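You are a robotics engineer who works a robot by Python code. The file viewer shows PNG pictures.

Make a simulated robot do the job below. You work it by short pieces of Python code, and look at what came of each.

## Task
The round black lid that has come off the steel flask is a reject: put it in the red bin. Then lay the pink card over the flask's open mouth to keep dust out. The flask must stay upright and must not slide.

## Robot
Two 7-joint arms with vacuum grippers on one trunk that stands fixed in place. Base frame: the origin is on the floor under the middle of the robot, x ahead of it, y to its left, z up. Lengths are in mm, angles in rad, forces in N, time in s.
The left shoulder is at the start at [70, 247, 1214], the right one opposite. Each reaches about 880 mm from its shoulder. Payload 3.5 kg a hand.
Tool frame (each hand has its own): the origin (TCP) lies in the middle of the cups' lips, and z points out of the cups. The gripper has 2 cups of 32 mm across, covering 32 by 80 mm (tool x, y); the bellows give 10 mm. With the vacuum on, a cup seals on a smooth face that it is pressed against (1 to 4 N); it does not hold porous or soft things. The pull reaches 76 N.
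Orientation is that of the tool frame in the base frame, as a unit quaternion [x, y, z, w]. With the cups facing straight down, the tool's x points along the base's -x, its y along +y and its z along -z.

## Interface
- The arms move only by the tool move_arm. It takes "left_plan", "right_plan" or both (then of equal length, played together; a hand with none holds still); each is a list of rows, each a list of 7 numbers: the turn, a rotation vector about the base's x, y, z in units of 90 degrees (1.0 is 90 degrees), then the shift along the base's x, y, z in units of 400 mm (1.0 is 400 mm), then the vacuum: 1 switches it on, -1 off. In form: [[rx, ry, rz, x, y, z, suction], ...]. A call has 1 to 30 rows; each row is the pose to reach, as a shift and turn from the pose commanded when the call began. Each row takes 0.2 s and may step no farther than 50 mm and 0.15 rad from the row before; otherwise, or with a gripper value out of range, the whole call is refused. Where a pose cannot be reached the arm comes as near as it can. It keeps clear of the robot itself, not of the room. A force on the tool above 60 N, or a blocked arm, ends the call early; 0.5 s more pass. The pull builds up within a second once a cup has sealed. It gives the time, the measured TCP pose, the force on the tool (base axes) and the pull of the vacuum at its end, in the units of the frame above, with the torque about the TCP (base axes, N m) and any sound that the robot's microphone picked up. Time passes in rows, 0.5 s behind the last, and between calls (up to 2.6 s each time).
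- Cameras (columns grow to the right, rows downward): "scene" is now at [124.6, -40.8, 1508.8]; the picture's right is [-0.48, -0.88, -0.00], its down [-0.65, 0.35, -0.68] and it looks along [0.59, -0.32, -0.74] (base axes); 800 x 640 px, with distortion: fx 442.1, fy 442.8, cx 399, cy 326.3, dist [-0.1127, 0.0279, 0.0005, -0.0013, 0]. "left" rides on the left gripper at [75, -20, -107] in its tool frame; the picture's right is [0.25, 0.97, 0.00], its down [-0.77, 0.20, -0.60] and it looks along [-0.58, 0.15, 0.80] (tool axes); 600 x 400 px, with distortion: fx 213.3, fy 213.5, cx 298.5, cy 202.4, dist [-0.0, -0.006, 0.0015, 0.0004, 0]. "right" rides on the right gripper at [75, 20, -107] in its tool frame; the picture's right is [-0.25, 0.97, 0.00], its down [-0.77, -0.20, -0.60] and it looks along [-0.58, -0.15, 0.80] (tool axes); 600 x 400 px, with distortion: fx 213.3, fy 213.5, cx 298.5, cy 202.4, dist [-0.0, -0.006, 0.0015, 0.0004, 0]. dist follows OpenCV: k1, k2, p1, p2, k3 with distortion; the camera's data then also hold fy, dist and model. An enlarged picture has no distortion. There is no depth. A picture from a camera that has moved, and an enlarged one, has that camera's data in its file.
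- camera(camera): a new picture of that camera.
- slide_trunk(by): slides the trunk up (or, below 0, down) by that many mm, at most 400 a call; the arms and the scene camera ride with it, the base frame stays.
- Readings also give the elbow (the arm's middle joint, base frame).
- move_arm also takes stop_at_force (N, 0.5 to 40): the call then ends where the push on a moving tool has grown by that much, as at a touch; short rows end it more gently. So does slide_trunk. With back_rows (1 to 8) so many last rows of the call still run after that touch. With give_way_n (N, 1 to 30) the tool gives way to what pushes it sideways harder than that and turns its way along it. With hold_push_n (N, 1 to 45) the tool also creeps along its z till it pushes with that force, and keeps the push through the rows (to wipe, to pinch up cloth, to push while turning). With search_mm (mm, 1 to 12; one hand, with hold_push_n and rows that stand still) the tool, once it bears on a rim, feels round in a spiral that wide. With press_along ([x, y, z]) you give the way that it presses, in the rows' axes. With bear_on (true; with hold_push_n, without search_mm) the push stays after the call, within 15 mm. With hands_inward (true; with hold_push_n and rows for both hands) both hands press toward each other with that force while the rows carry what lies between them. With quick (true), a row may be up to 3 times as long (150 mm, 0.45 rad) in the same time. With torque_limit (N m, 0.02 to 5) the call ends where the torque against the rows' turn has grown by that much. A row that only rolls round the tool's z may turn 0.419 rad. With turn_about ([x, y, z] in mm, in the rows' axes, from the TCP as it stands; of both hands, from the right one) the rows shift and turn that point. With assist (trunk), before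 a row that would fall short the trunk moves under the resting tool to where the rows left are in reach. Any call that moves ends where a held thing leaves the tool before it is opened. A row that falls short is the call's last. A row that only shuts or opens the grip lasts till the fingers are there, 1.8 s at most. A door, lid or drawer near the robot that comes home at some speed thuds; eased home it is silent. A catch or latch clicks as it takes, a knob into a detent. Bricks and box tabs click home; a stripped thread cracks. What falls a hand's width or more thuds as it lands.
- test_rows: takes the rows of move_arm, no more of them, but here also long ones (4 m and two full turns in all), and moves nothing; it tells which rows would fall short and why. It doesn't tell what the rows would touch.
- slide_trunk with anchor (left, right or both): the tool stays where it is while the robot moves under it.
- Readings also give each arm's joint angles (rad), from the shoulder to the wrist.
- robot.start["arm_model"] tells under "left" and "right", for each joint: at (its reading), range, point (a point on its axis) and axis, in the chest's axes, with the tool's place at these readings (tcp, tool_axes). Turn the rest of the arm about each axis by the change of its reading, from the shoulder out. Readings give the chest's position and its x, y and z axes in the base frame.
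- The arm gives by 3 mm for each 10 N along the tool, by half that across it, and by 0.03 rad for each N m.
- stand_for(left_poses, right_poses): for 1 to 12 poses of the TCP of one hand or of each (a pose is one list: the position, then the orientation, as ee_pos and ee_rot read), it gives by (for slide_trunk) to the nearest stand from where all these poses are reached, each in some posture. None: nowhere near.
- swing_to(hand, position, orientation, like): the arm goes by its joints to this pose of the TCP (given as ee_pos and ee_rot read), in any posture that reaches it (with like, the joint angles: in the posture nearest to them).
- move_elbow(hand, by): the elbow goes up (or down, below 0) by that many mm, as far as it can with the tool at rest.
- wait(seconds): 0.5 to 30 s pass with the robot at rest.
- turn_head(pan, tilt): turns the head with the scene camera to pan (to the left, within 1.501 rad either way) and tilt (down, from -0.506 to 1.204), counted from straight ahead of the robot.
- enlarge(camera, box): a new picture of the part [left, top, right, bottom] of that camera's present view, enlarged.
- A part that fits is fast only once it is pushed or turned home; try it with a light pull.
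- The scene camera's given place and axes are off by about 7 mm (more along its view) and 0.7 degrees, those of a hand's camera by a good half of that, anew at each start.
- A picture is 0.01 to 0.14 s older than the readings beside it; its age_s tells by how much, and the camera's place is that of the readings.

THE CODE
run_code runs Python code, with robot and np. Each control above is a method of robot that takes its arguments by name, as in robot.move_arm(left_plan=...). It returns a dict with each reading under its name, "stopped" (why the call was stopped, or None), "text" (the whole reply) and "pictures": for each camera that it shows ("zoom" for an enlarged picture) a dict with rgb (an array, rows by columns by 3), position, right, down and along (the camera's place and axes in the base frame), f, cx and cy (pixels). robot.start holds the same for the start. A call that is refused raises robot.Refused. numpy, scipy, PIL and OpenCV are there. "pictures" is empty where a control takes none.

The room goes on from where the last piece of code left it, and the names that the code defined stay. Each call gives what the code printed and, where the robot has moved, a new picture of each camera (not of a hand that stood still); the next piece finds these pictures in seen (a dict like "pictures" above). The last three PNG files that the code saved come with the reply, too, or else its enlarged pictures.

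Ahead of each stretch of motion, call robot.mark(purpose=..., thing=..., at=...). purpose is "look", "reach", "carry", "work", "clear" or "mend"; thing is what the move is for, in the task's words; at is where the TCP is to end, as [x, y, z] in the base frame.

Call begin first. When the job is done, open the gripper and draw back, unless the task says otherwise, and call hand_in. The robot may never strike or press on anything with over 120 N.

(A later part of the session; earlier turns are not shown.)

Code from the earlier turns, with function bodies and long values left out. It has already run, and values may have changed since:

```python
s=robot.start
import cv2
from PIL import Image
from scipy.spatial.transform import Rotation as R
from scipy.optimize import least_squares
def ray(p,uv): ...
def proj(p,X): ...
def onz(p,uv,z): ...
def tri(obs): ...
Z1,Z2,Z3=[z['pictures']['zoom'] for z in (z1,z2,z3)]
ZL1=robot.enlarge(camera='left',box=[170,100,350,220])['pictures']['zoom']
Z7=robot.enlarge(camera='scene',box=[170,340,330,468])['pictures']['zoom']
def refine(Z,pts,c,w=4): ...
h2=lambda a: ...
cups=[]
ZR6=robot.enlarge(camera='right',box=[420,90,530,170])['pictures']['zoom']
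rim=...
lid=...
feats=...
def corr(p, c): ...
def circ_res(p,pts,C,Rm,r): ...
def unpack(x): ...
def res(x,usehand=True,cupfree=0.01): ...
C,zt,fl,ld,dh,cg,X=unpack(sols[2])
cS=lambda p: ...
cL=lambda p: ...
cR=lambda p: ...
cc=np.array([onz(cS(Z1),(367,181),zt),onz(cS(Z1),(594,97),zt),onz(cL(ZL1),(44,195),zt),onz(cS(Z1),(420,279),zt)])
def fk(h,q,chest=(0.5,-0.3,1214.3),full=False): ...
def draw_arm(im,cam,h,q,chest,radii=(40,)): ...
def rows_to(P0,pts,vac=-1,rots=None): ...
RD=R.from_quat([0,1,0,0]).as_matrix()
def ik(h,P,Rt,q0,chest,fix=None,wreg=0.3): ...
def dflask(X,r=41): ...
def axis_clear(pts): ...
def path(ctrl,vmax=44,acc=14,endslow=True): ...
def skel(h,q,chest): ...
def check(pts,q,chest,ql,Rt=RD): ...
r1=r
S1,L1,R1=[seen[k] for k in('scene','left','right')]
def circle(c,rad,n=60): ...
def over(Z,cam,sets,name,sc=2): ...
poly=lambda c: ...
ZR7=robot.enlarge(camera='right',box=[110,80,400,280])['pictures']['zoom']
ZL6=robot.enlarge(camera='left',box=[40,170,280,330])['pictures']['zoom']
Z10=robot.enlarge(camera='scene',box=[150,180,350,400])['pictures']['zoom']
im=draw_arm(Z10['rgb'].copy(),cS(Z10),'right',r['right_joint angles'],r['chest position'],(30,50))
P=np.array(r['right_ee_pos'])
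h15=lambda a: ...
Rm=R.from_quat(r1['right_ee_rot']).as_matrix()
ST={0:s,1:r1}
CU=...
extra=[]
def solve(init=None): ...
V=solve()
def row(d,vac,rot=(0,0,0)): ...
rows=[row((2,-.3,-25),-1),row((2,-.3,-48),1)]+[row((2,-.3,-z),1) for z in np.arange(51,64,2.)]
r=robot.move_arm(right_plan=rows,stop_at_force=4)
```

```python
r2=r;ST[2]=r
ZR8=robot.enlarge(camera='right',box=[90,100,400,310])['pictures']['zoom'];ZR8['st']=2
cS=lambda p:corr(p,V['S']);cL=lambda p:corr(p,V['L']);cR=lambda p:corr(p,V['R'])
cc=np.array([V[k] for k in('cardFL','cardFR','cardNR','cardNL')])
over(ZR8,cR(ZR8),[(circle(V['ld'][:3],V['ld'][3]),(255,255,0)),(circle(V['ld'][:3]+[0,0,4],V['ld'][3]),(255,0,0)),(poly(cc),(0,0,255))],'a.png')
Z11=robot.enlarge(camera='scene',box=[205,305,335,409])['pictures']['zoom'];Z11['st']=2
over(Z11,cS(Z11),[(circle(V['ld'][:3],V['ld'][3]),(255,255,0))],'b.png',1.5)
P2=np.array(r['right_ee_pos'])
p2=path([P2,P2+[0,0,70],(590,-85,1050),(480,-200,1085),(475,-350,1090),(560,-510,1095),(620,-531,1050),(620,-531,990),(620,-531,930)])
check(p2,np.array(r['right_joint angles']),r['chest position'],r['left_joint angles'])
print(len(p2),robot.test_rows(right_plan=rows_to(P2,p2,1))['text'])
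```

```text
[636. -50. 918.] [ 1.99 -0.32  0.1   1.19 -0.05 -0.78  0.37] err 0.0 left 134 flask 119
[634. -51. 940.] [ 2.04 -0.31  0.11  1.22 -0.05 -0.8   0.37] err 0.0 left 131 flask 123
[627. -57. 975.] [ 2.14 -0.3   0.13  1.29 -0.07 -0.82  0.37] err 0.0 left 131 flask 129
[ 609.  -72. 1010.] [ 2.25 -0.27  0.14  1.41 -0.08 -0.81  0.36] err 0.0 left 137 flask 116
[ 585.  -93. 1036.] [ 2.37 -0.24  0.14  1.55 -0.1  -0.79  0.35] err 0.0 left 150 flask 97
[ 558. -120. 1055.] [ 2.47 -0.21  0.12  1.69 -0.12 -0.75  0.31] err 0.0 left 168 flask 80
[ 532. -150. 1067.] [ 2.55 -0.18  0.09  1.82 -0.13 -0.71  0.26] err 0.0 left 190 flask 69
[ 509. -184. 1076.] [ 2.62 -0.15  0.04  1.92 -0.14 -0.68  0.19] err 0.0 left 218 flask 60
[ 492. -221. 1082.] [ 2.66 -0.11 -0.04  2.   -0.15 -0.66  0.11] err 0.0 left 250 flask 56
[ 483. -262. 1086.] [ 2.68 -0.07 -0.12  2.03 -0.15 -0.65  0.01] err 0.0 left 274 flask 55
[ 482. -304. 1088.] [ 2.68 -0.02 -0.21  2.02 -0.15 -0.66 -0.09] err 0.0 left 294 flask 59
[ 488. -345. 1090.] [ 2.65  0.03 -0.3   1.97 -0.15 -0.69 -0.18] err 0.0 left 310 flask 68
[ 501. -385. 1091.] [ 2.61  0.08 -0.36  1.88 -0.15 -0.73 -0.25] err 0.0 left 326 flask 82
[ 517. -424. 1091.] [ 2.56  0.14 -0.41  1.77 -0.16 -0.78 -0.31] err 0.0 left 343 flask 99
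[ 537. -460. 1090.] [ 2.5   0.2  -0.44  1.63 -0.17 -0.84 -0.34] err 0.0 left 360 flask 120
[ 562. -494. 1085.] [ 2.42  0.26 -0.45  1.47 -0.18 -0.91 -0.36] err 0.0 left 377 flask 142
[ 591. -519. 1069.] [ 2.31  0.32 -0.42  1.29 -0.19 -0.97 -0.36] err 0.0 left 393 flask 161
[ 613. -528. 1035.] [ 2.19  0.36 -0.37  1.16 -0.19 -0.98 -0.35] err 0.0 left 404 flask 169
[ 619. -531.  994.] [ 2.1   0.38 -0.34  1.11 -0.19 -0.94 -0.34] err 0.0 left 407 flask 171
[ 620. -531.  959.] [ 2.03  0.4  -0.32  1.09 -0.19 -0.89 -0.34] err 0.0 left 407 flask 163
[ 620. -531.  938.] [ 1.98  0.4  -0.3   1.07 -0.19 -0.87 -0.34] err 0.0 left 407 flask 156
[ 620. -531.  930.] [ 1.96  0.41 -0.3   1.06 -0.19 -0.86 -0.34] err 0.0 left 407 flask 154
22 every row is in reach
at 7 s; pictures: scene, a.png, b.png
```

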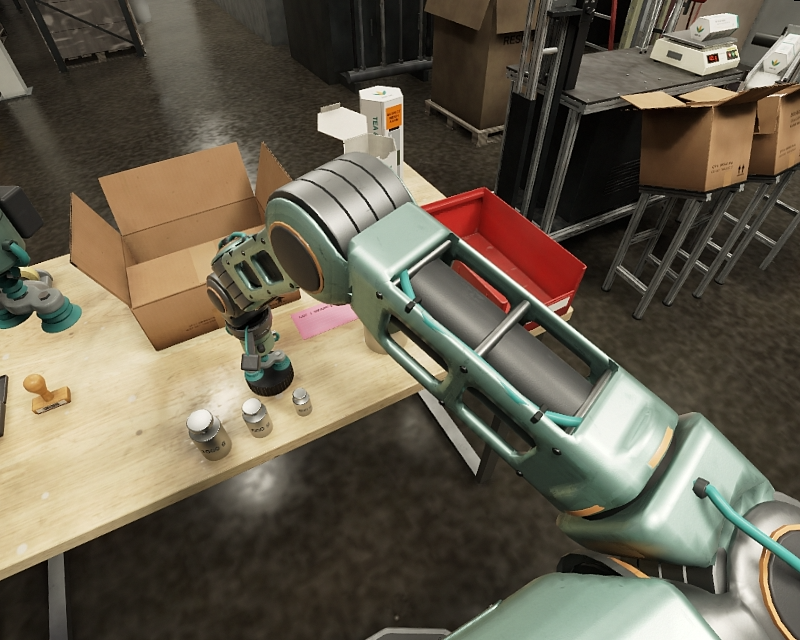

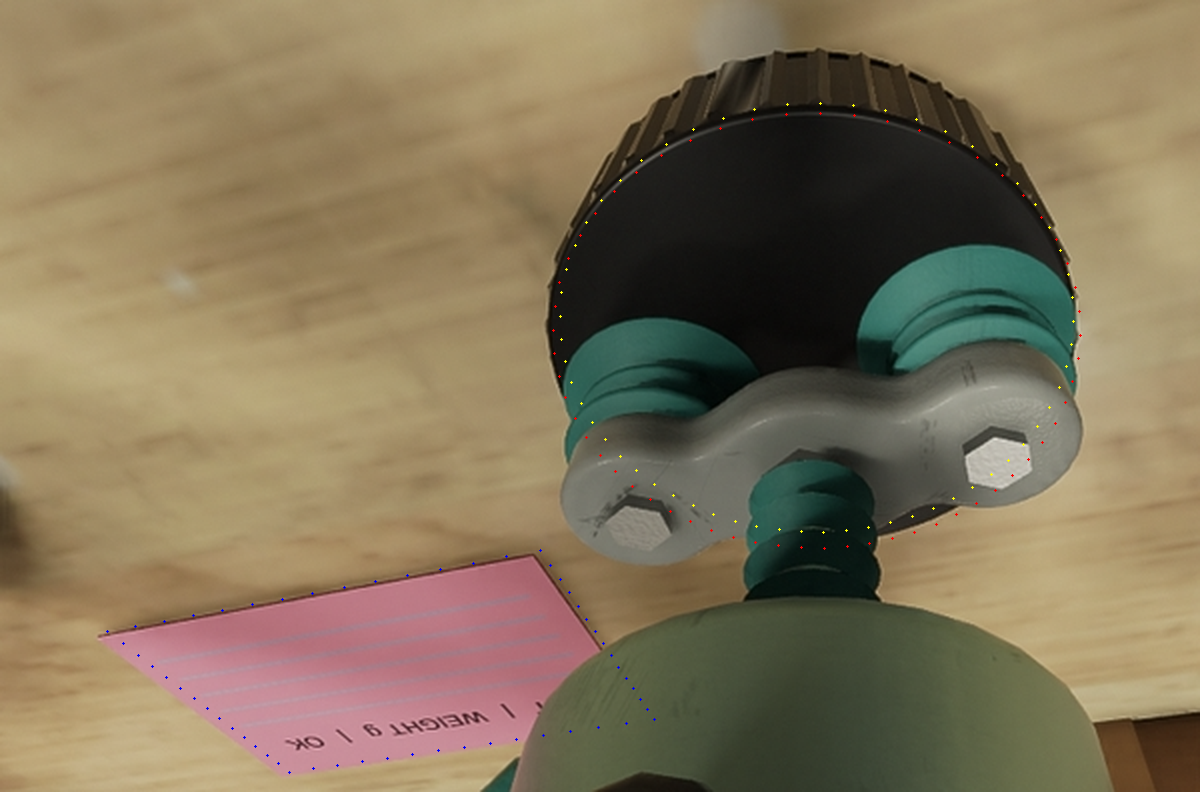

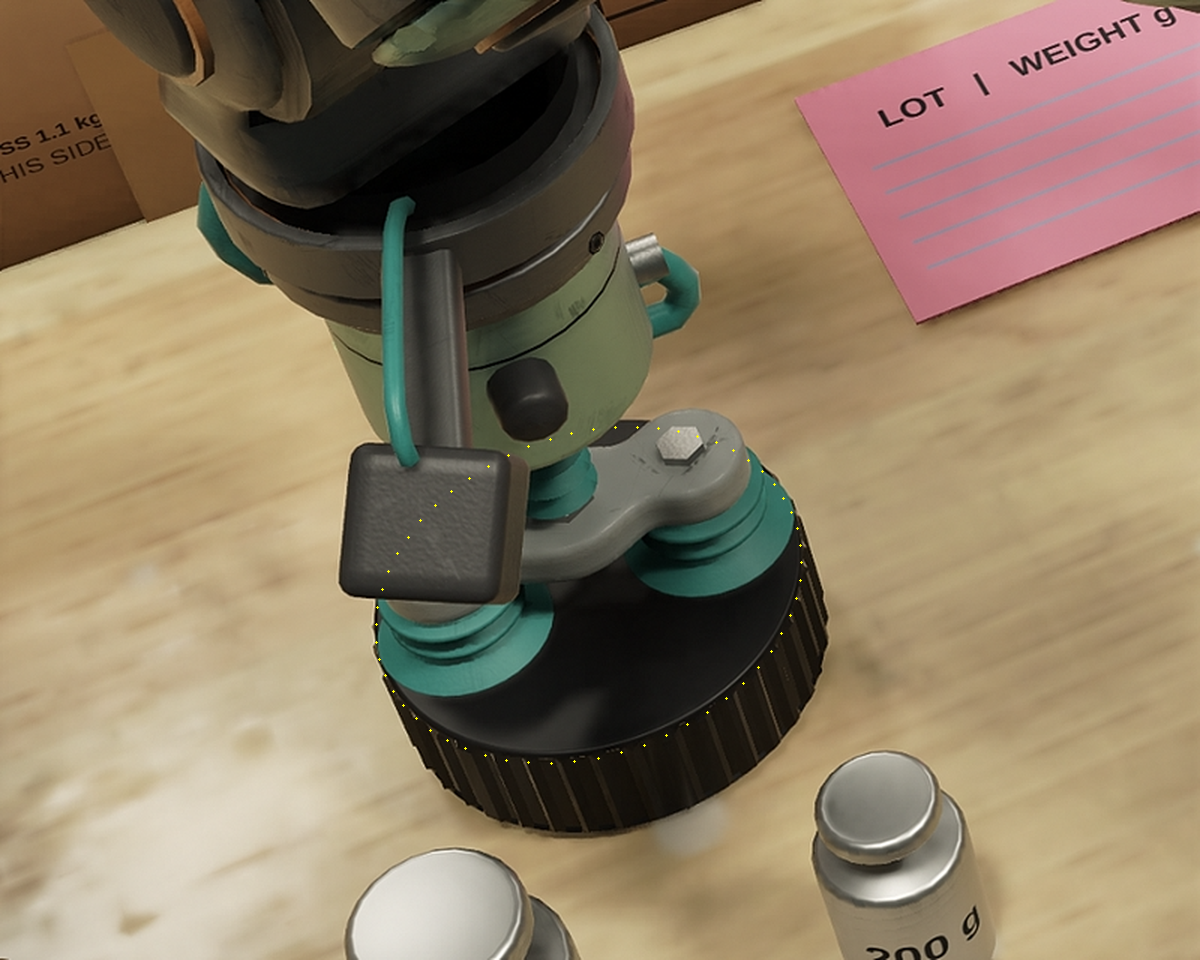

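```python
robot.mark(purpose='carry',thing='round black lid',at=[620,-531,910])
r=robot.move_arm(right_plan=rows_to(P2,p2,1))
print(r['stopped'],r['right_ee_pos'],r['right_wrist_force'],r['right_pull'],r['right_joint angles'])
if r['stopped'] is None and r['right_pull']>30:
    r=robot.move_arm(right_plan=[row((0,0,-z),1) for z in (5,10,13,16,18,20,22,24,26,28,30)],stop_at_force=3)
    print(r['text'])
```

```text
None [621.2, -530.7, 930.4] [-0.1, -0.3, -0.2] 75.5 [1.967, 0.408, -0.29, 1.061, -0.18, -0.866, -0.344]
clock: 13.9
left_ee_pos: [478.5, 119.7, 1268.3]
left_ee_rot: [0.296, 0.955, -0.003, 0.002]
left_wrist_force: [1.2, -0.9, -0.1]
left_wrist_torque: [0.0, 0.06, -0.02]
left_pull: 0.0
left_joint angles: [2.862, 0.066, 0.534, 1.724, 0.499, -1.159, -0.56]
left_elbow: [195.4, 253.6, 1550.5]
right_ee_pos: [621.1, -529.9, 910.8]
right_ee_rot: [0.001, 1.0, 0.0, -0.001]
right_wrist_force: [0.3, 0.1, -0.3]
right_wrist_torque: [0.01, 0.01, 0.02]
right_pull: 75.0
right_joint angles: [1.92, 0.414, -0.272, 1.038, -0.182, -0.845, -0.34]
right_elbow: [382.4, -395.7, 1294.2]
right joints allow a turn about the tool's z of: [4.887, -3.84]
trunk travel left (down, up): [-709.0, 131.0]
chest position: [0.2, 0.2, 1214.0]
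chest axes: [[1.0, 0.0, 0.0001], [0.0, 1.0, -0.0003], [-0.0001, 0.0003, 1.0]]
head pan, tilt: [-0.499, 0.829]
stopped in row 9 (right hand): the force on the tool changed by as much as was asked; the commanded pose now lies on the row's line, as far along as the tool got
at 14 s; pictures: scene, right
```

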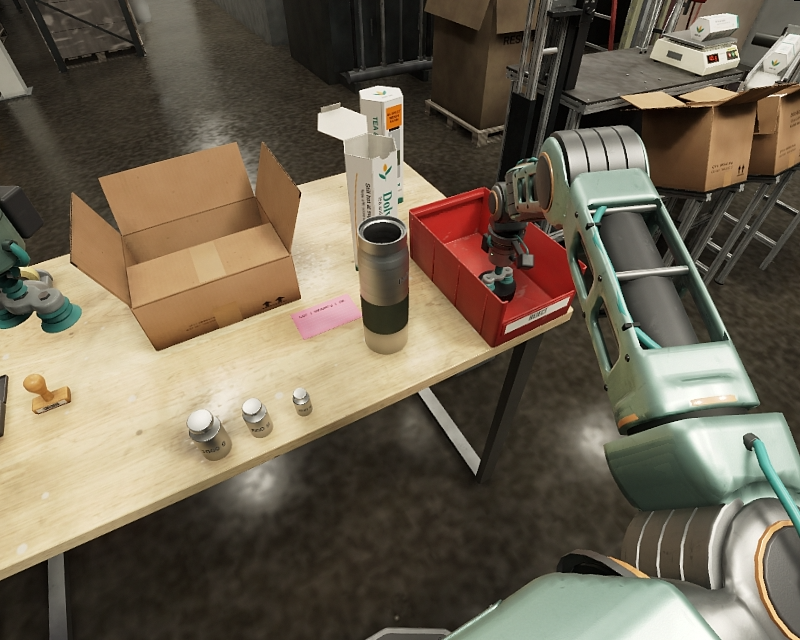

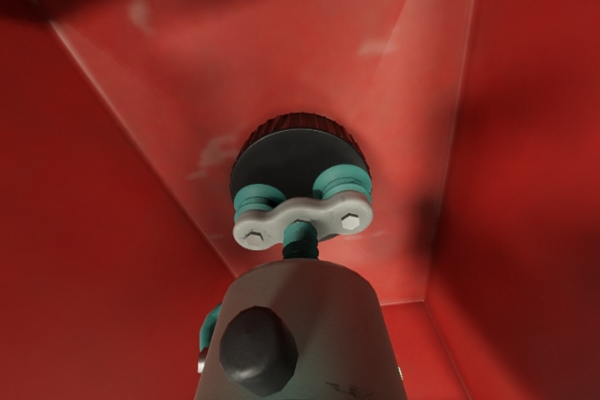

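```python
r3=r;ch=r['chest position'];qlft=r['left_joint angles']
FL=V['fl'][:2].copy();FLZ=V['fl'][2]
def body(q,ch):
    pts,Rt,ax,_=fk('right',q,ch,True);out=[]
    d=pts[4]-pts[3];d/=np.linalg.norm(d);lat=ax[3];up=np.cross(d,lat)
    for t in np.linspace(0,1,30):
        c=pts[3]+t*(pts[4]-pts[3]);a=45-11*t;b=48-8*t
        for i in np.linspace(-1,1,5):
            for j in(-1,1):out+=[c+i*a*lat+j*b*up,c+j*a*lat+i*b*up]
    for c,a,rad,hl in((pts[4],ax[4],35,48),(pts[5],ax[5],36,44)):
        u=np.cross(a,[.3,.5,.8]);u/=np.linalg.norm(u);v=np.cross(a,u)
        for th in np.linspace(0,6.28,20):
            for h in(-1,0,1):out.append(c+h*hl*a+rad*(np.cos(th)*u+np.sin(th)*v))
    k=skel('right',q,ch)[-7:]
    return round(dflask(np.array(out)).min()),round((dflask(k[:,:3])-k[:,3]).min())
G=np.array([717,-178,881.])
for q3 in(0,.2,.3,.4,.5):
    qg,e=ik('right',G,RD,np.array([1.7,-.1,q3,.7,q3*1.7,-1,0]),ch,(2,q3));print(qg,e,body(qg,ch))
qg,e=ik('right',G,RD,np.array([1.7,-.1,.35,.7,.6,-1,0]),ch,(2,.36))
A=np.array([665,-175,1180.])
p4=path([A,(700,-170,1120),(715,-172,1020),G+[0,0,60],G])
q=qg
for P in list(p4[::-1])+[A]:
    q,e=ik('right',P,RD,q,ch);print(P.round(),q.round(2),body(q,ch))
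qA=q
P3=np.array(r['right_ee_pos']);B=np.array([615,-455,1185.])
p3=path([P3,P3+[0,0,120],(618,-525,1140),B])
qB=check(p3,np.array(r['right_joint angles']),ch,qlft)
for t in np.linspace(0,1,11):
    q=qB+t*(qA-qB);pts,Rt=fk('right',q,ch);print(pts[-1].round(),Rt[:,2].round(2),body(q,ch))
```

```text
[ 1.715 -0.106  0.     0.747 -0.027 -0.968  0.128] 0.00011075992053767984 (6, 48)
[ 1.696 -0.078  0.2    0.709  0.334 -0.962 -0.174] 8.290880804393917e-05 (21, 48)
[ 1.667 -0.072  0.3    0.65   0.521 -0.955 -0.337] 0.00040326638329859496 (28, 48)
[ 1.613 -0.082  0.4    0.53   0.732 -0.955 -0.533] 0.0020707293978682 (33, 48)
[ 1.561 -0.098  0.498  0.405  0.922 -0.929 -0.724] 3.352167487869463 (37, 47)
[ 717. -178.  881.] [ 1.64 -0.07  0.36  0.59  0.64 -0.95 -0.45] (31, 48)
[ 717. -178.  889.] [ 1.66 -0.07  0.37  0.61  0.65 -0.95 -0.45] (34, 49)
[ 717. -178.  911.] [ 1.71 -0.06  0.38  0.65  0.67 -0.96 -0.46] (42, 49)
[ 716. -177.  947.] [ 1.79 -0.06  0.39  0.71  0.7  -0.98 -0.47] (47, 50)
[ 715. -175.  990.] [ 1.87 -0.06  0.39  0.75  0.73 -1.02 -0.48] (54, 51)
[ 711. -173. 1033.] [ 1.95 -0.06  0.39  0.78  0.76 -1.07 -0.49] (78, 55)
[ 705. -171. 1075.] [ 2.03 -0.07  0.38  0.81  0.79 -1.13 -0.5 ] (112, 54)
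[ 694. -172. 1117.] [ 2.12 -0.06  0.38  0.86  0.81 -1.17 -0.52] (148, 47)
[ 680. -173. 1151.] [ 2.2  -0.06  0.38  0.91  0.84 -1.2  -0.53] (179, 47)
[ 670. -174. 1172.] [ 2.26 -0.05  0.39  0.95  0.86 -1.22 -0.54] (198, 55)
[ 665. -175. 1180.] [ 2.28 -0.04  0.39  0.97  0.87 -1.22 -0.54] (206, 59)
[ 621. -530.  920.] [ 1.94  0.41 -0.28  1.05 -0.18 -0.85 -0.34] err 0.0 left 407 flask 150
[ 621. -530.  942.] [ 1.99  0.4  -0.3   1.07 -0.18 -0.88 -0.34] err 0.0 left 406 flask 156
[ 621. -529.  978.] [ 2.06  0.39 -0.32  1.1  -0.18 -0.92 -0.35] err 0.0 left 407 flask 166
[ 620. -527. 1019.] [ 2.15  0.37 -0.34  1.12 -0.17 -0.98 -0.35] err 0.0 left 407 flask 167
[ 620. -522. 1060.] [ 2.22  0.35 -0.36  1.13 -0.17 -1.04 -0.34] err 0.0 left 400 flask 162
[ 619. -513. 1101.] [ 2.29  0.33 -0.37  1.14 -0.16 -1.1  -0.34] err 0.0 left 393 flask 153
[ 617. -497. 1139.] [ 2.36  0.29 -0.37  1.15 -0.16 -1.16 -0.32] err 0.0 left 384 flask 139
[ 616. -477. 1166.] [ 2.41  0.26 -0.35  1.17 -0.15 -1.2  -0.3 ] err 0.0 left 374 flask 127
[ 615. -461. 1181.] [ 2.44  0.24 -0.34  1.19 -0.14 -1.21 -0.28] err 0.0 left 366 flask 118
[ 615. -455. 1185.] [ 2.45  0.23 -0.33  1.2  -0.14 -1.22 -0.27] err 0.0 left 363 flask 115
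[ 615. -455. 1185.] [ 0.  0. -1.] (231, 115)
[ 631. -431. 1187.] [ 0.01 -0.02 -1.  ] (223, 96)
[ 644. -405. 1188.] [ 0.02 -0.03 -1.  ] (217, 79)
[ 656. -378. 1189.] [ 0.03 -0.04 -1.  ] (214, 66)
[ 665. -350. 1189.] [ 0.03 -0.04 -1.  ] (213, 57)
[ 671. -322. 1189.] [ 0.04 -0.04 -1.  ] (213, 53)
[ 675. -292. 1188.] [ 0.04 -0.04 -1.  ] (212, 52)
[ 676. -263. 1186.] [ 0.03 -0.03 -1.  ] (211, 52)
[ 675. -234. 1185.] [ 0.03 -0.02 -1.  ] (209, 51)
[ 671. -204. 1182.] [ 0.01 -0.01 -1.  ] (207, 53)
[ 665. -175. 1180.] [ 0.  0. -1.] (206, 59)
at 14 s; pictures: none, as the robot has not moved
```

```python
robot.mark(purpose='clear',thing='round black lid',at=B.tolist())
r=robot.move_arm(right_plan=[row((0,0,0),-1)]*3+rows_to(P3,p3,-1))
print(r['stopped'],r['right_ee_pos'],r['right_pull'],r['right_joint angles']);rB=r
if r['stopped'] is None and r['right_pull']<3:
    robot.mark(purpose='reach',thing='pink card',at=G.tolist())
    r=robot.swing_to(hand='right',position=A.tolist(),orientation=[0,1,0,0],like=qA.tolist())
    print(r['text'])
```

```text
None [615.8, -455.6, 1183.7] 0.1 [2.445, 0.225, -0.333, 1.197, -0.136, -1.216, -0.269]
clock: 19.2
left_ee_pos: [478.8, 119.0, 1268.1]
left_ee_rot: [0.296, 0.955, -0.003, 0.002]
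left_wrist_force: [0.0, 0.1, 0.3]
left_wrist_torque: [-0.01, -0.01, -0.02]
left_pull: 0.1
left_joint angles: [2.862, 0.066, 0.534, 1.724, 0.499, -1.159, -0.562]
left_elbow: [195.4, 253.6, 1550.5]
right_ee_pos: [666.4, -174.4, 1180.0]
right_ee_rot: [0.001, 1.0, 0.0, 0.001]
right_wrist_force: [-0.8, -0.3, 0.3]
right_wrist_torque: [0.0, -0.05, 0.06]
right_pull: 0.1
right_joint angles: [2.272, -0.049, 0.401, 0.955, 0.909, -1.218, -0.572]
right_elbow: [360.1, -215.3, 1422.1]
trunk travel left (down, up): [-709.0, 131.0]
chest position: [0.5, -0.4, 1214.0]
chest axes: [[1.0, -0.0001, -0.0002], [0.0001, 1.0, 0.0002], [0.0002, -0.0002, 1.0]]
head pan, tilt: [-0.499, 0.829]
at 19 s; pictures: scene, right
```

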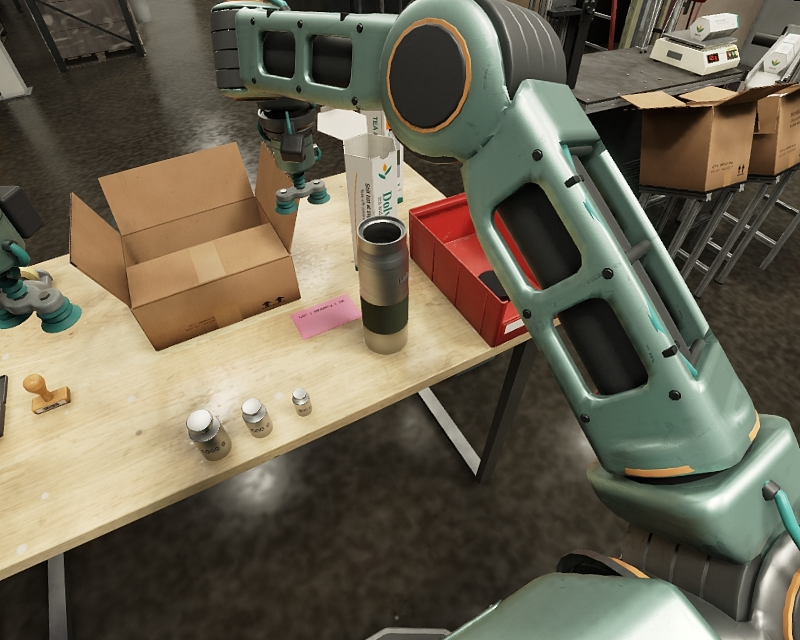

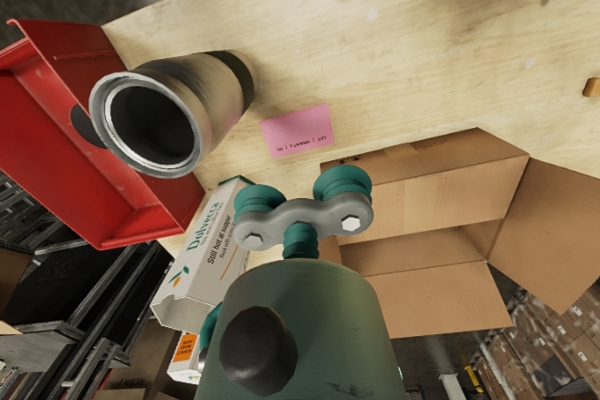

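```python
r4=r;ST[3]=r
ZR9=robot.enlarge(camera='right',box=[70,60,240,190])['pictures']['zoom'];ZR9['st']=3
ZR10=robot.enlarge(camera='right',box=[240,90,355,168])['pictures']['zoom'];ZR10['st']=3
Z12=robot.enlarge(camera='scene',box=[265,150,420,270])['pictures']['zoom'];Z12['st']=3
over(ZR9,cR(ZR9),[(circle(V['fl'][:3],V['fl'][3]),(255,255,0))],'a.png')
over(ZR10,cR(ZR10),[(poly(cc),(0,0,255))],'b.png')
P=np.array(r['right_ee_pos'])
over(Z12,cS(Z12),[(circle(V['fl'][:3],V['fl'][3]),(255,255,0))]+[(circle(P+[0,y,0],16.5,30),(255,255,255)) for y in(-24,24)],'c.png',1.5)
```

```text
at 19 s; pictures: a.png, b.png, c.png
```

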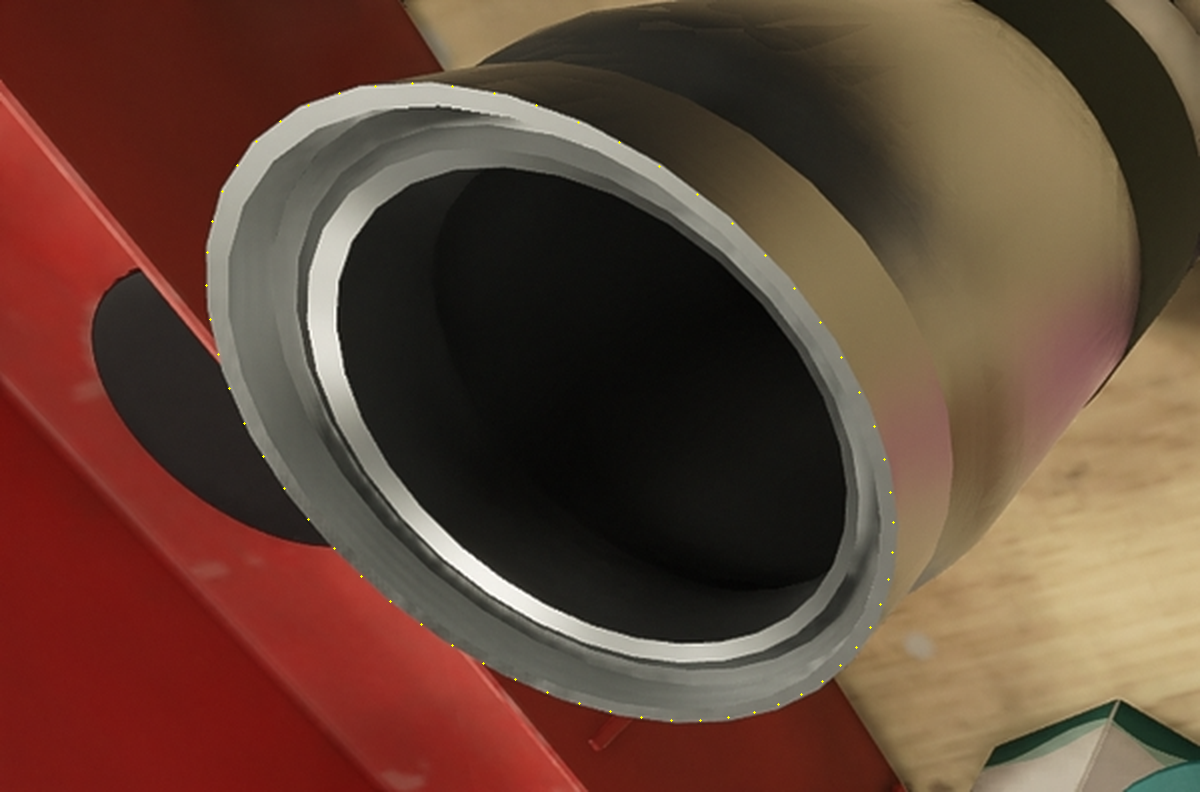

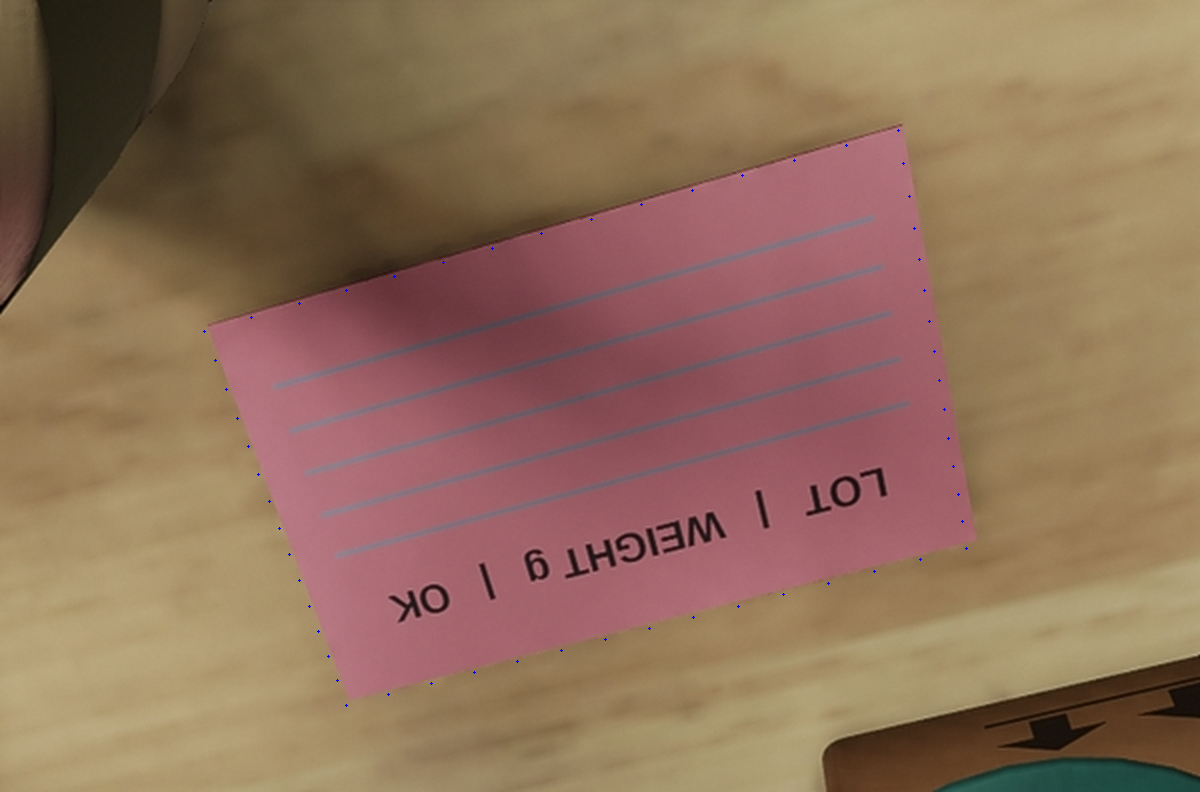

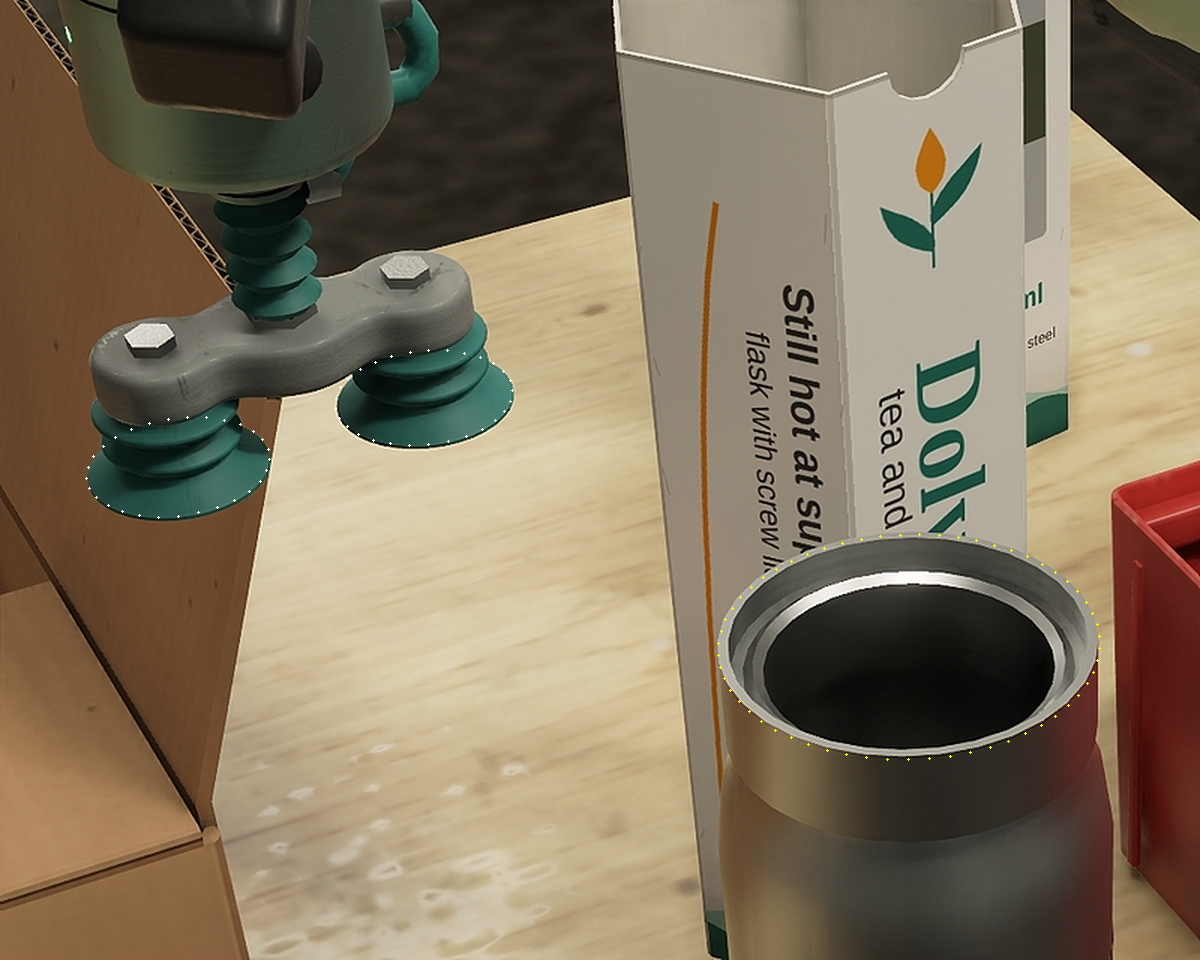

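```python
p4=path([A,(700,-170,1120),(716,-173,1020),(716.5,-178,960),(716.5,-178,915)])
t=robot.test_rows(right_plan=rows_to(A,list(p4)+[(716.5,-178,876)]))['text'];print(t)
if 'every row is in reach' in t:
    robot.mark(purpose='reach',thing='pink card',at=G.tolist())
    r=robot.move_arm(right_plan=rows_to(A,p4))
    print(r['text'])
    q=np.array(r['right_joint angles']);print(body(q,r['chest position']))
    q2,e=ik('right',G,RD,q,r['chest position']);cl=body(q2,r['chest position']);print(q2,e,cl)
    r5=r
    if r['stopped'] is None and cl[0]>18:
        rows=[row((0,0,-15),-1),row((0,0,-26),1)]+[row((0,0,-z),1) for z in np.arange(28,42,2.)]
        r=robot.move_arm(right_plan=rows,stop_at_force=4)
        print(r['text'])
```

```text
every row is in reach
clock: 21.7
left_ee_pos: [478.8, 119.4, 1268.2]
left_ee_rot: [0.296, 0.955, -0.003, 0.002]
left_wrist_force: [-0.4, -0.1, -0.5]
left_wrist_torque: [-0.02, 0.01, 0.04]
left_pull: 0.0
left_joint angles: [2.862, 0.066, 0.534, 1.724, 0.499, -1.159, -0.56]
left_elbow: [195.4, 253.6, 1550.5]
right_ee_pos: [716.6, -178.2, 914.2]
right_ee_rot: [0.001, 1.0, 0.0, 0.0]
right_wrist_force: [0.1, 0.5, 0.0]
right_wrist_torque: [0.0, 0.01, -0.01]
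right_pull: 0.1
right_joint angles: [1.73, -0.059, 0.374, 0.681, 0.658, -0.953, -0.438]
right_elbow: [426.6, -213.0, 1238.9]
right joints allow a turn about the tool's z of: [3.84, -4.014]
trunk travel left (down, up): [-709.0, 131.0]
chest position: [0.5, -0.1, 1214.0]
chest axes: [[1.0, 0.0, -0.0002], [0.0, 1.0, 0.0], [0.0002, 0.0, 1.0]]
head pan, tilt: [-0.499, 0.829]
(42, 48)
[ 1.647 -0.073  0.351  0.607  0.62  -0.951 -0.426] 0.00017784590320698402 (31, 48)
clock: 23.9
left_ee_pos: [477.3, 119.9, 1267.8]
left_ee_rot: [0.296, 0.955, -0.003, 0.002]
left_wrist_force: [0.7, -0.9, 0.4]
left_wrist_torque: [-0.05, 0.0, -0.02]
left_pull: 0.0
left_joint angles: [2.862, 0.066, 0.534, 1.724, 0.499, -1.159, -0.56]
left_elbow: [195.4, 253.6, 1550.5]
right_ee_pos: [716.0, -176.9, 891.5]
right_ee_rot: [0.004, 1.0, -0.013, 0.008]
right_wrist_force: [-3.6, 1.0, 9.3]
right_wrist_torque: [-0.72, -0.44, -0.21]
right_pull: 5.6
right_joint angles: [1.667, -0.079, 0.379, 0.621, 0.688, -0.92, -0.459]
right_elbow: [424.7, -209.5, 1218.9]
right joints allow a turn about the tool's z of: [3.665, -3.84]
trunk travel left (down, up): [-709.0, 131.0]
chest position: [-1.6, 0.4, 1213.0]
chest axes: [[1.0, 0.0001, 0.0014], [-0.0001, 1.0, -0.0007], [-0.0014, 0.0007, 1.0]]
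head pan, tilt: [-0.499, 0.829]
stopped in row 5 (right hand): the force on the tool changed by as much as was asked; the commanded pose now lies on the row's line, as far along as the tool got
at 24 s; pictures: scene, right
```

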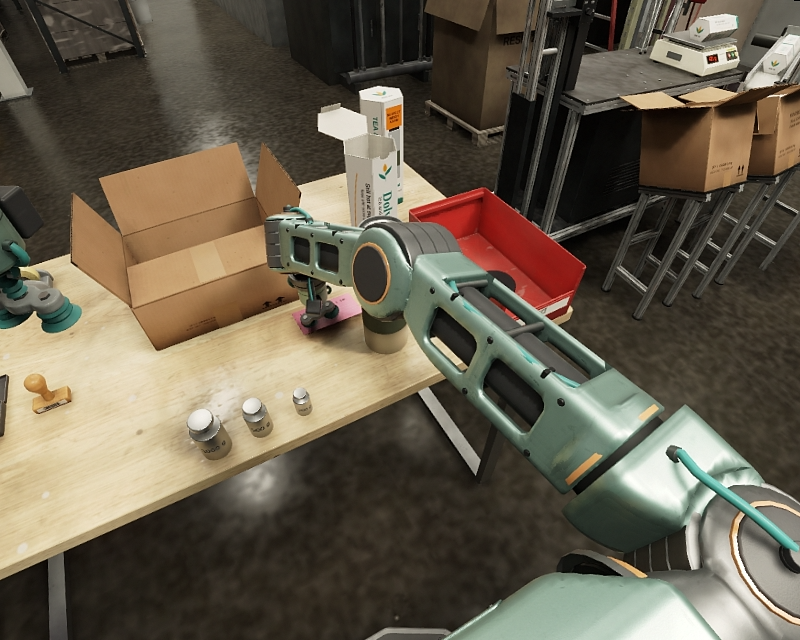

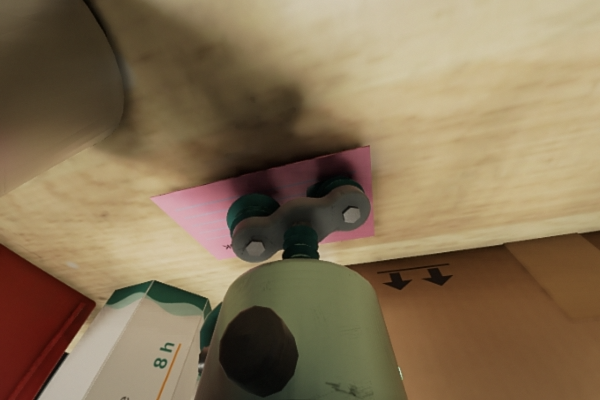

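```python
r6=r
ZR11=robot.enlarge(camera='right',box=[130,120,400,290])['pictures']['zoom']
over(ZR11,cR(ZR11),[(poly(cc),(0,0,255))],'a.png')
zz=robot.enlarge(camera='scene',box=[280,260,410,364]);Z13=zz['pictures']['zoom']
over(Z13,cS(Z13),[(poly(cc),(0,0,255))],'b.png',1.5)
print(zz['text'])
ZL7=robot.enlarge(camera='left',box=[60,160,260,310])['pictures']['zoom']
over(ZL7,cL(ZL7),[(poly(cc),(0,0,255)),(circle(V['fl'][:3],V['fl'][3]),(255,255,0))],'c.png')
```

```text
6.10 times; it has an f, cx and cy of its own
at 24 s; pictures: a.png, b.png, c.png
```

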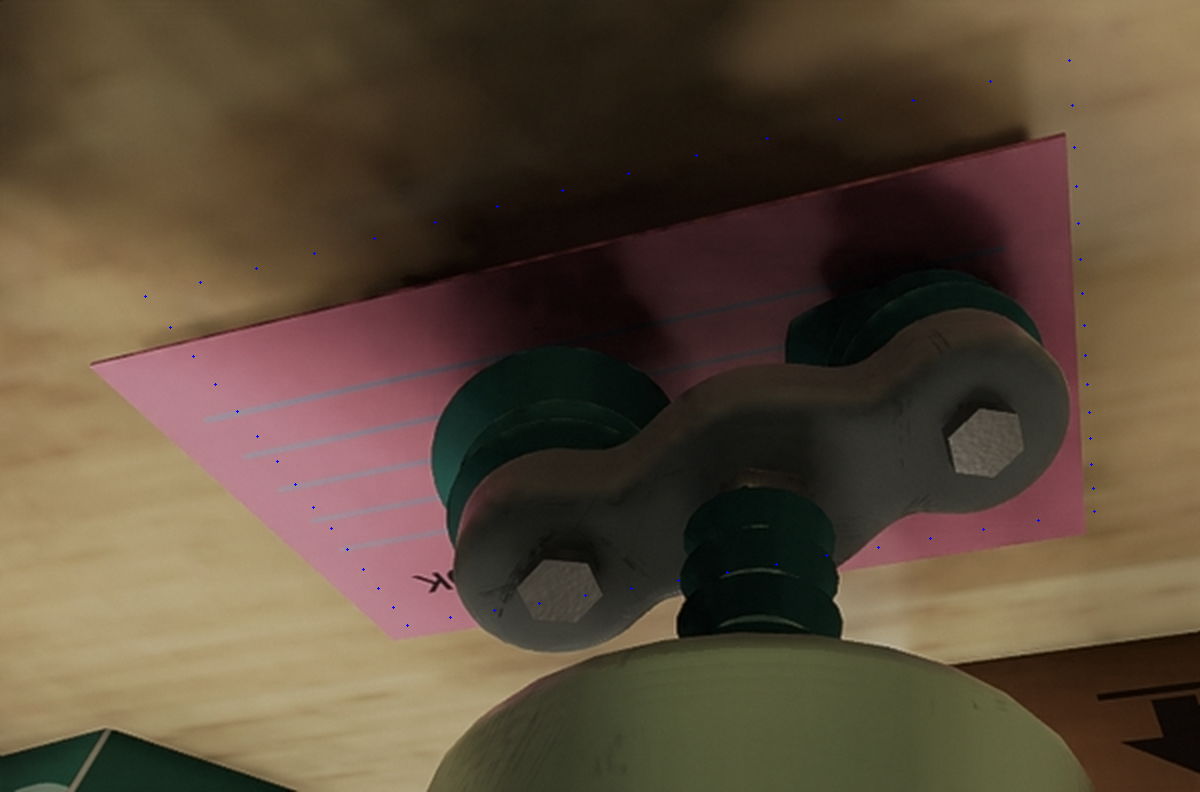

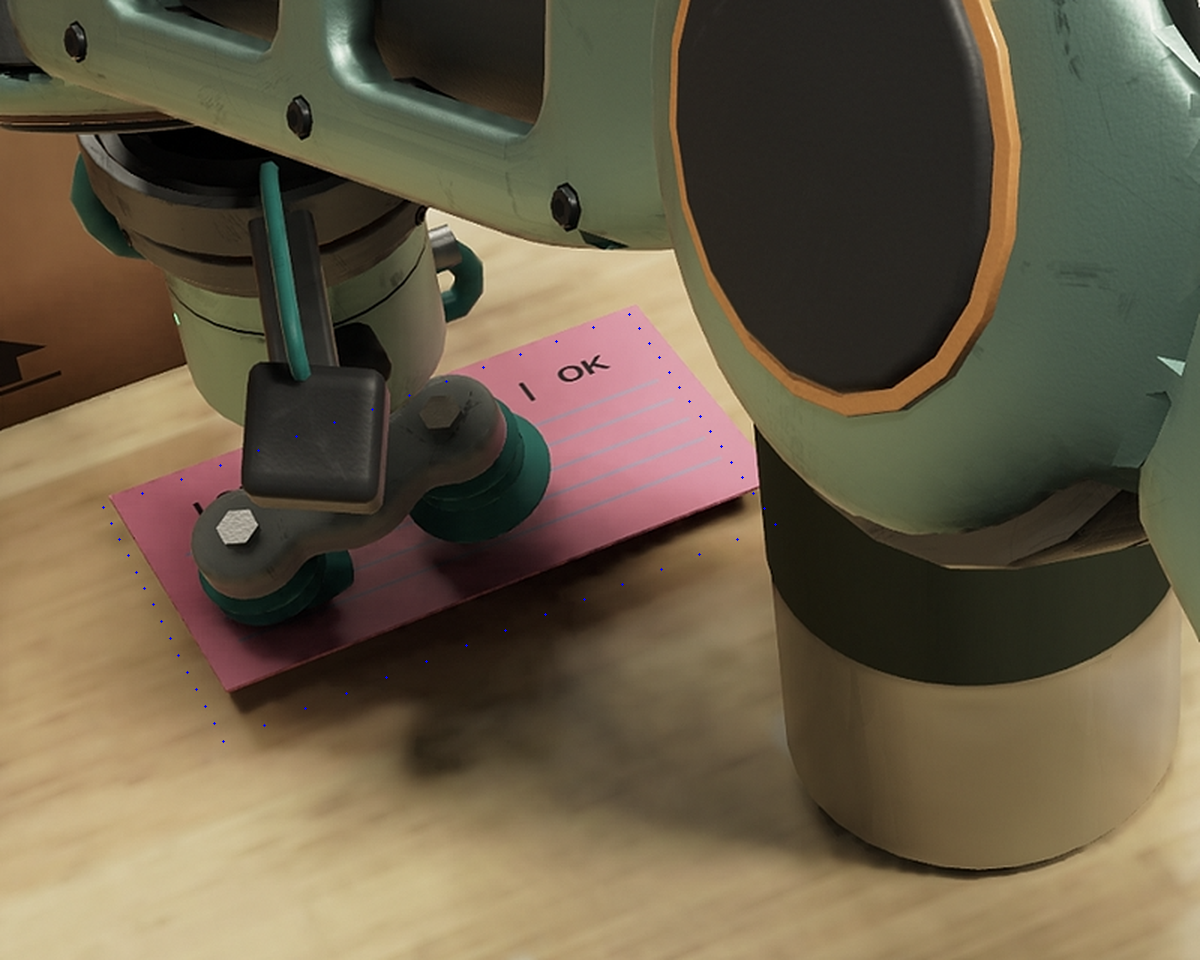

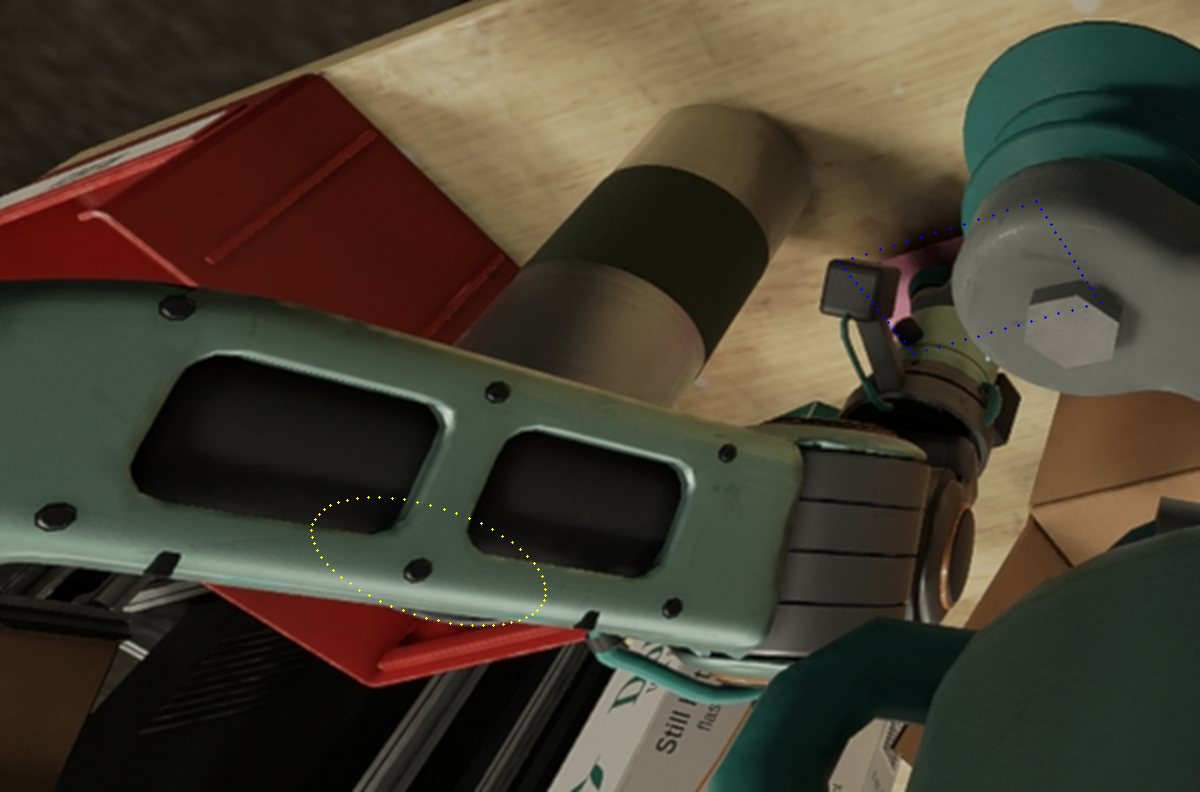

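```python
r=robot.wait(seconds=0.5)
print({k:r[k] for k in r if k.startswith('right') or k in('clock','chest position','stopped')})
Z=robot.enlarge(camera='right',box=[130,120,400,290])['pictures']['zoom']
over(Z,cR(Z),[(poly(cc),(0,0,255))],'a.png')
```

```text
{'stopped': None, 'clock': 24.4, 'right_ee_pos': [716.3, -177.2, 891.5], 'right_ee_rot': [0.003, 1.0, -0.012, 0.008], 'right_wrist_force': [-3.3, 0.9, 9.2], 'right_mean force': [-2.16, 1.16, 9.84], 'right_wrist_torque': [-0.75, -0.42, -0.1], 'right_pull': 5.2, 'right_joint angles': [1.667, -0.079, 0.379, 0.621, 0.686, -0.92, -0.461], 'right_elbow': [424.7, -209.5, 1218.9], 'chest position': [-1.5, 0.3, 1213.0]}
at 24 s; pictures: scene, a.png
```

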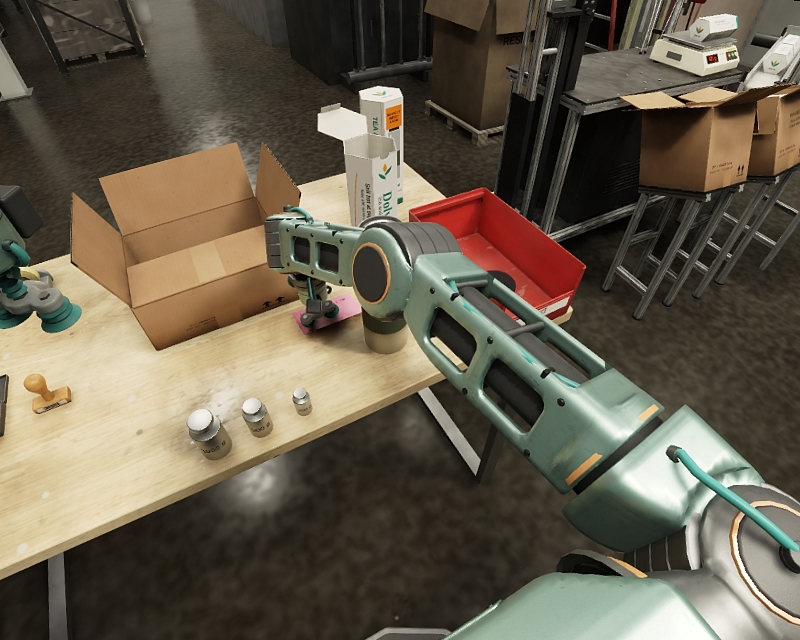

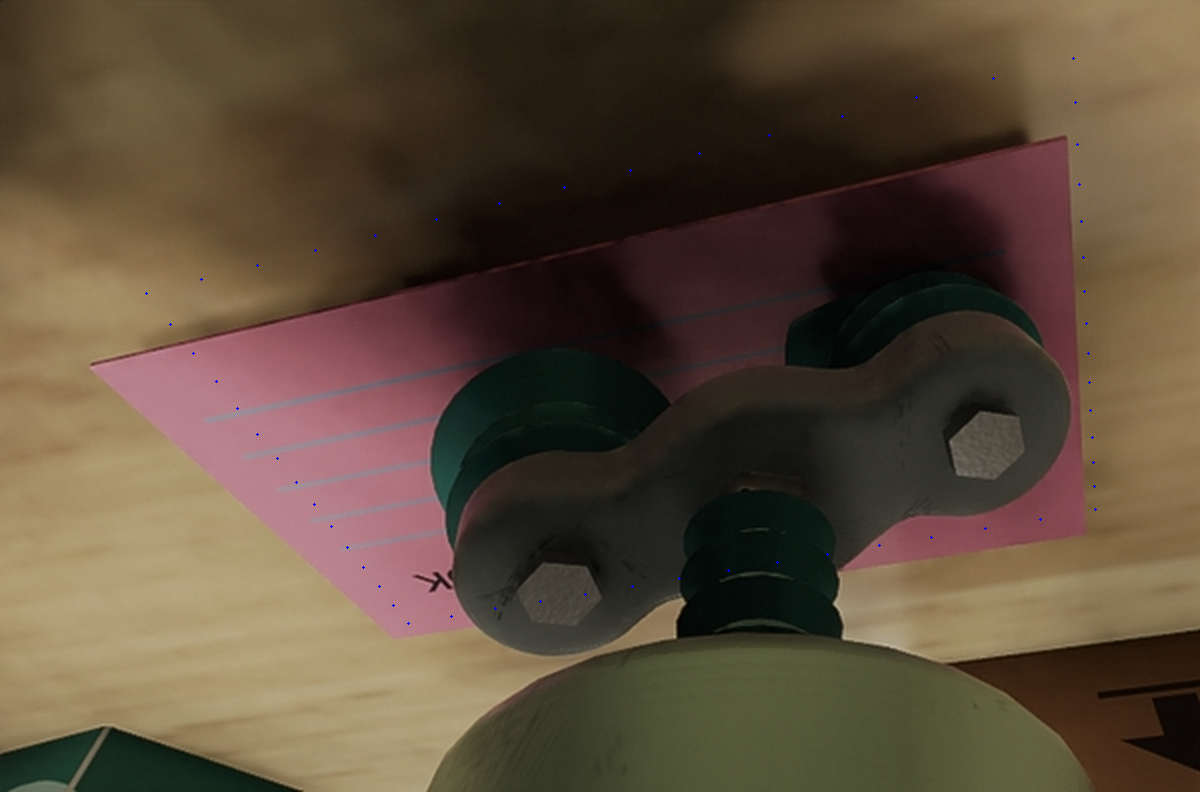

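```python
robot.mark(purpose='mend',thing='pink card',at=[716.5,-178,881])
r=robot.move_arm(right_plan=[row((0,0,0),-1)]*3)
def brief(r): print({k:r[k] for k in r if k.startswith('right') or k in('clock','chest position','stopped') or 'sound' in k or 'hear' in k})
brief(r)
Z=robot.enlarge(camera='right',box=[130,120,400,290])['pictures']['zoom']
over(Z,cR(Z),[(poly(cc),(0,0,255))],'a.png')
Zs=robot.enlarge(camera='scene',box=[280,260,410,364])['pictures']['zoom']
over(Zs,cS(Zs),[(poly(cc),(0,0,255))],'b.png',1.5)
```

```text
{'stopped': None, 'clock': 25.3, 'right_ee_pos': [716.4, -177.5, 888.7], 'right_ee_rot': [0.001, 1.0, -0.009, 0.006], 'right_wrist_force': [-1.5, 0.2, 5.6], 'right_mean force': [-1.85, 0.31, 6.58], 'right_wrist_torque': [-0.45, -0.3, -0.17], 'right_pull': 0.0, 'right_joint angles': [1.662, -0.079, 0.374, 0.613, 0.681, -0.93, -0.463], 'right_elbow': [424.9, -209.0, 1217.6], "right joints allow a turn about the tool's z of": [3.665, -3.84], 'chest position': [-2.6, -0.8, 1212.9]}
at 25 s; pictures: scene, right, a.png, b.png
```

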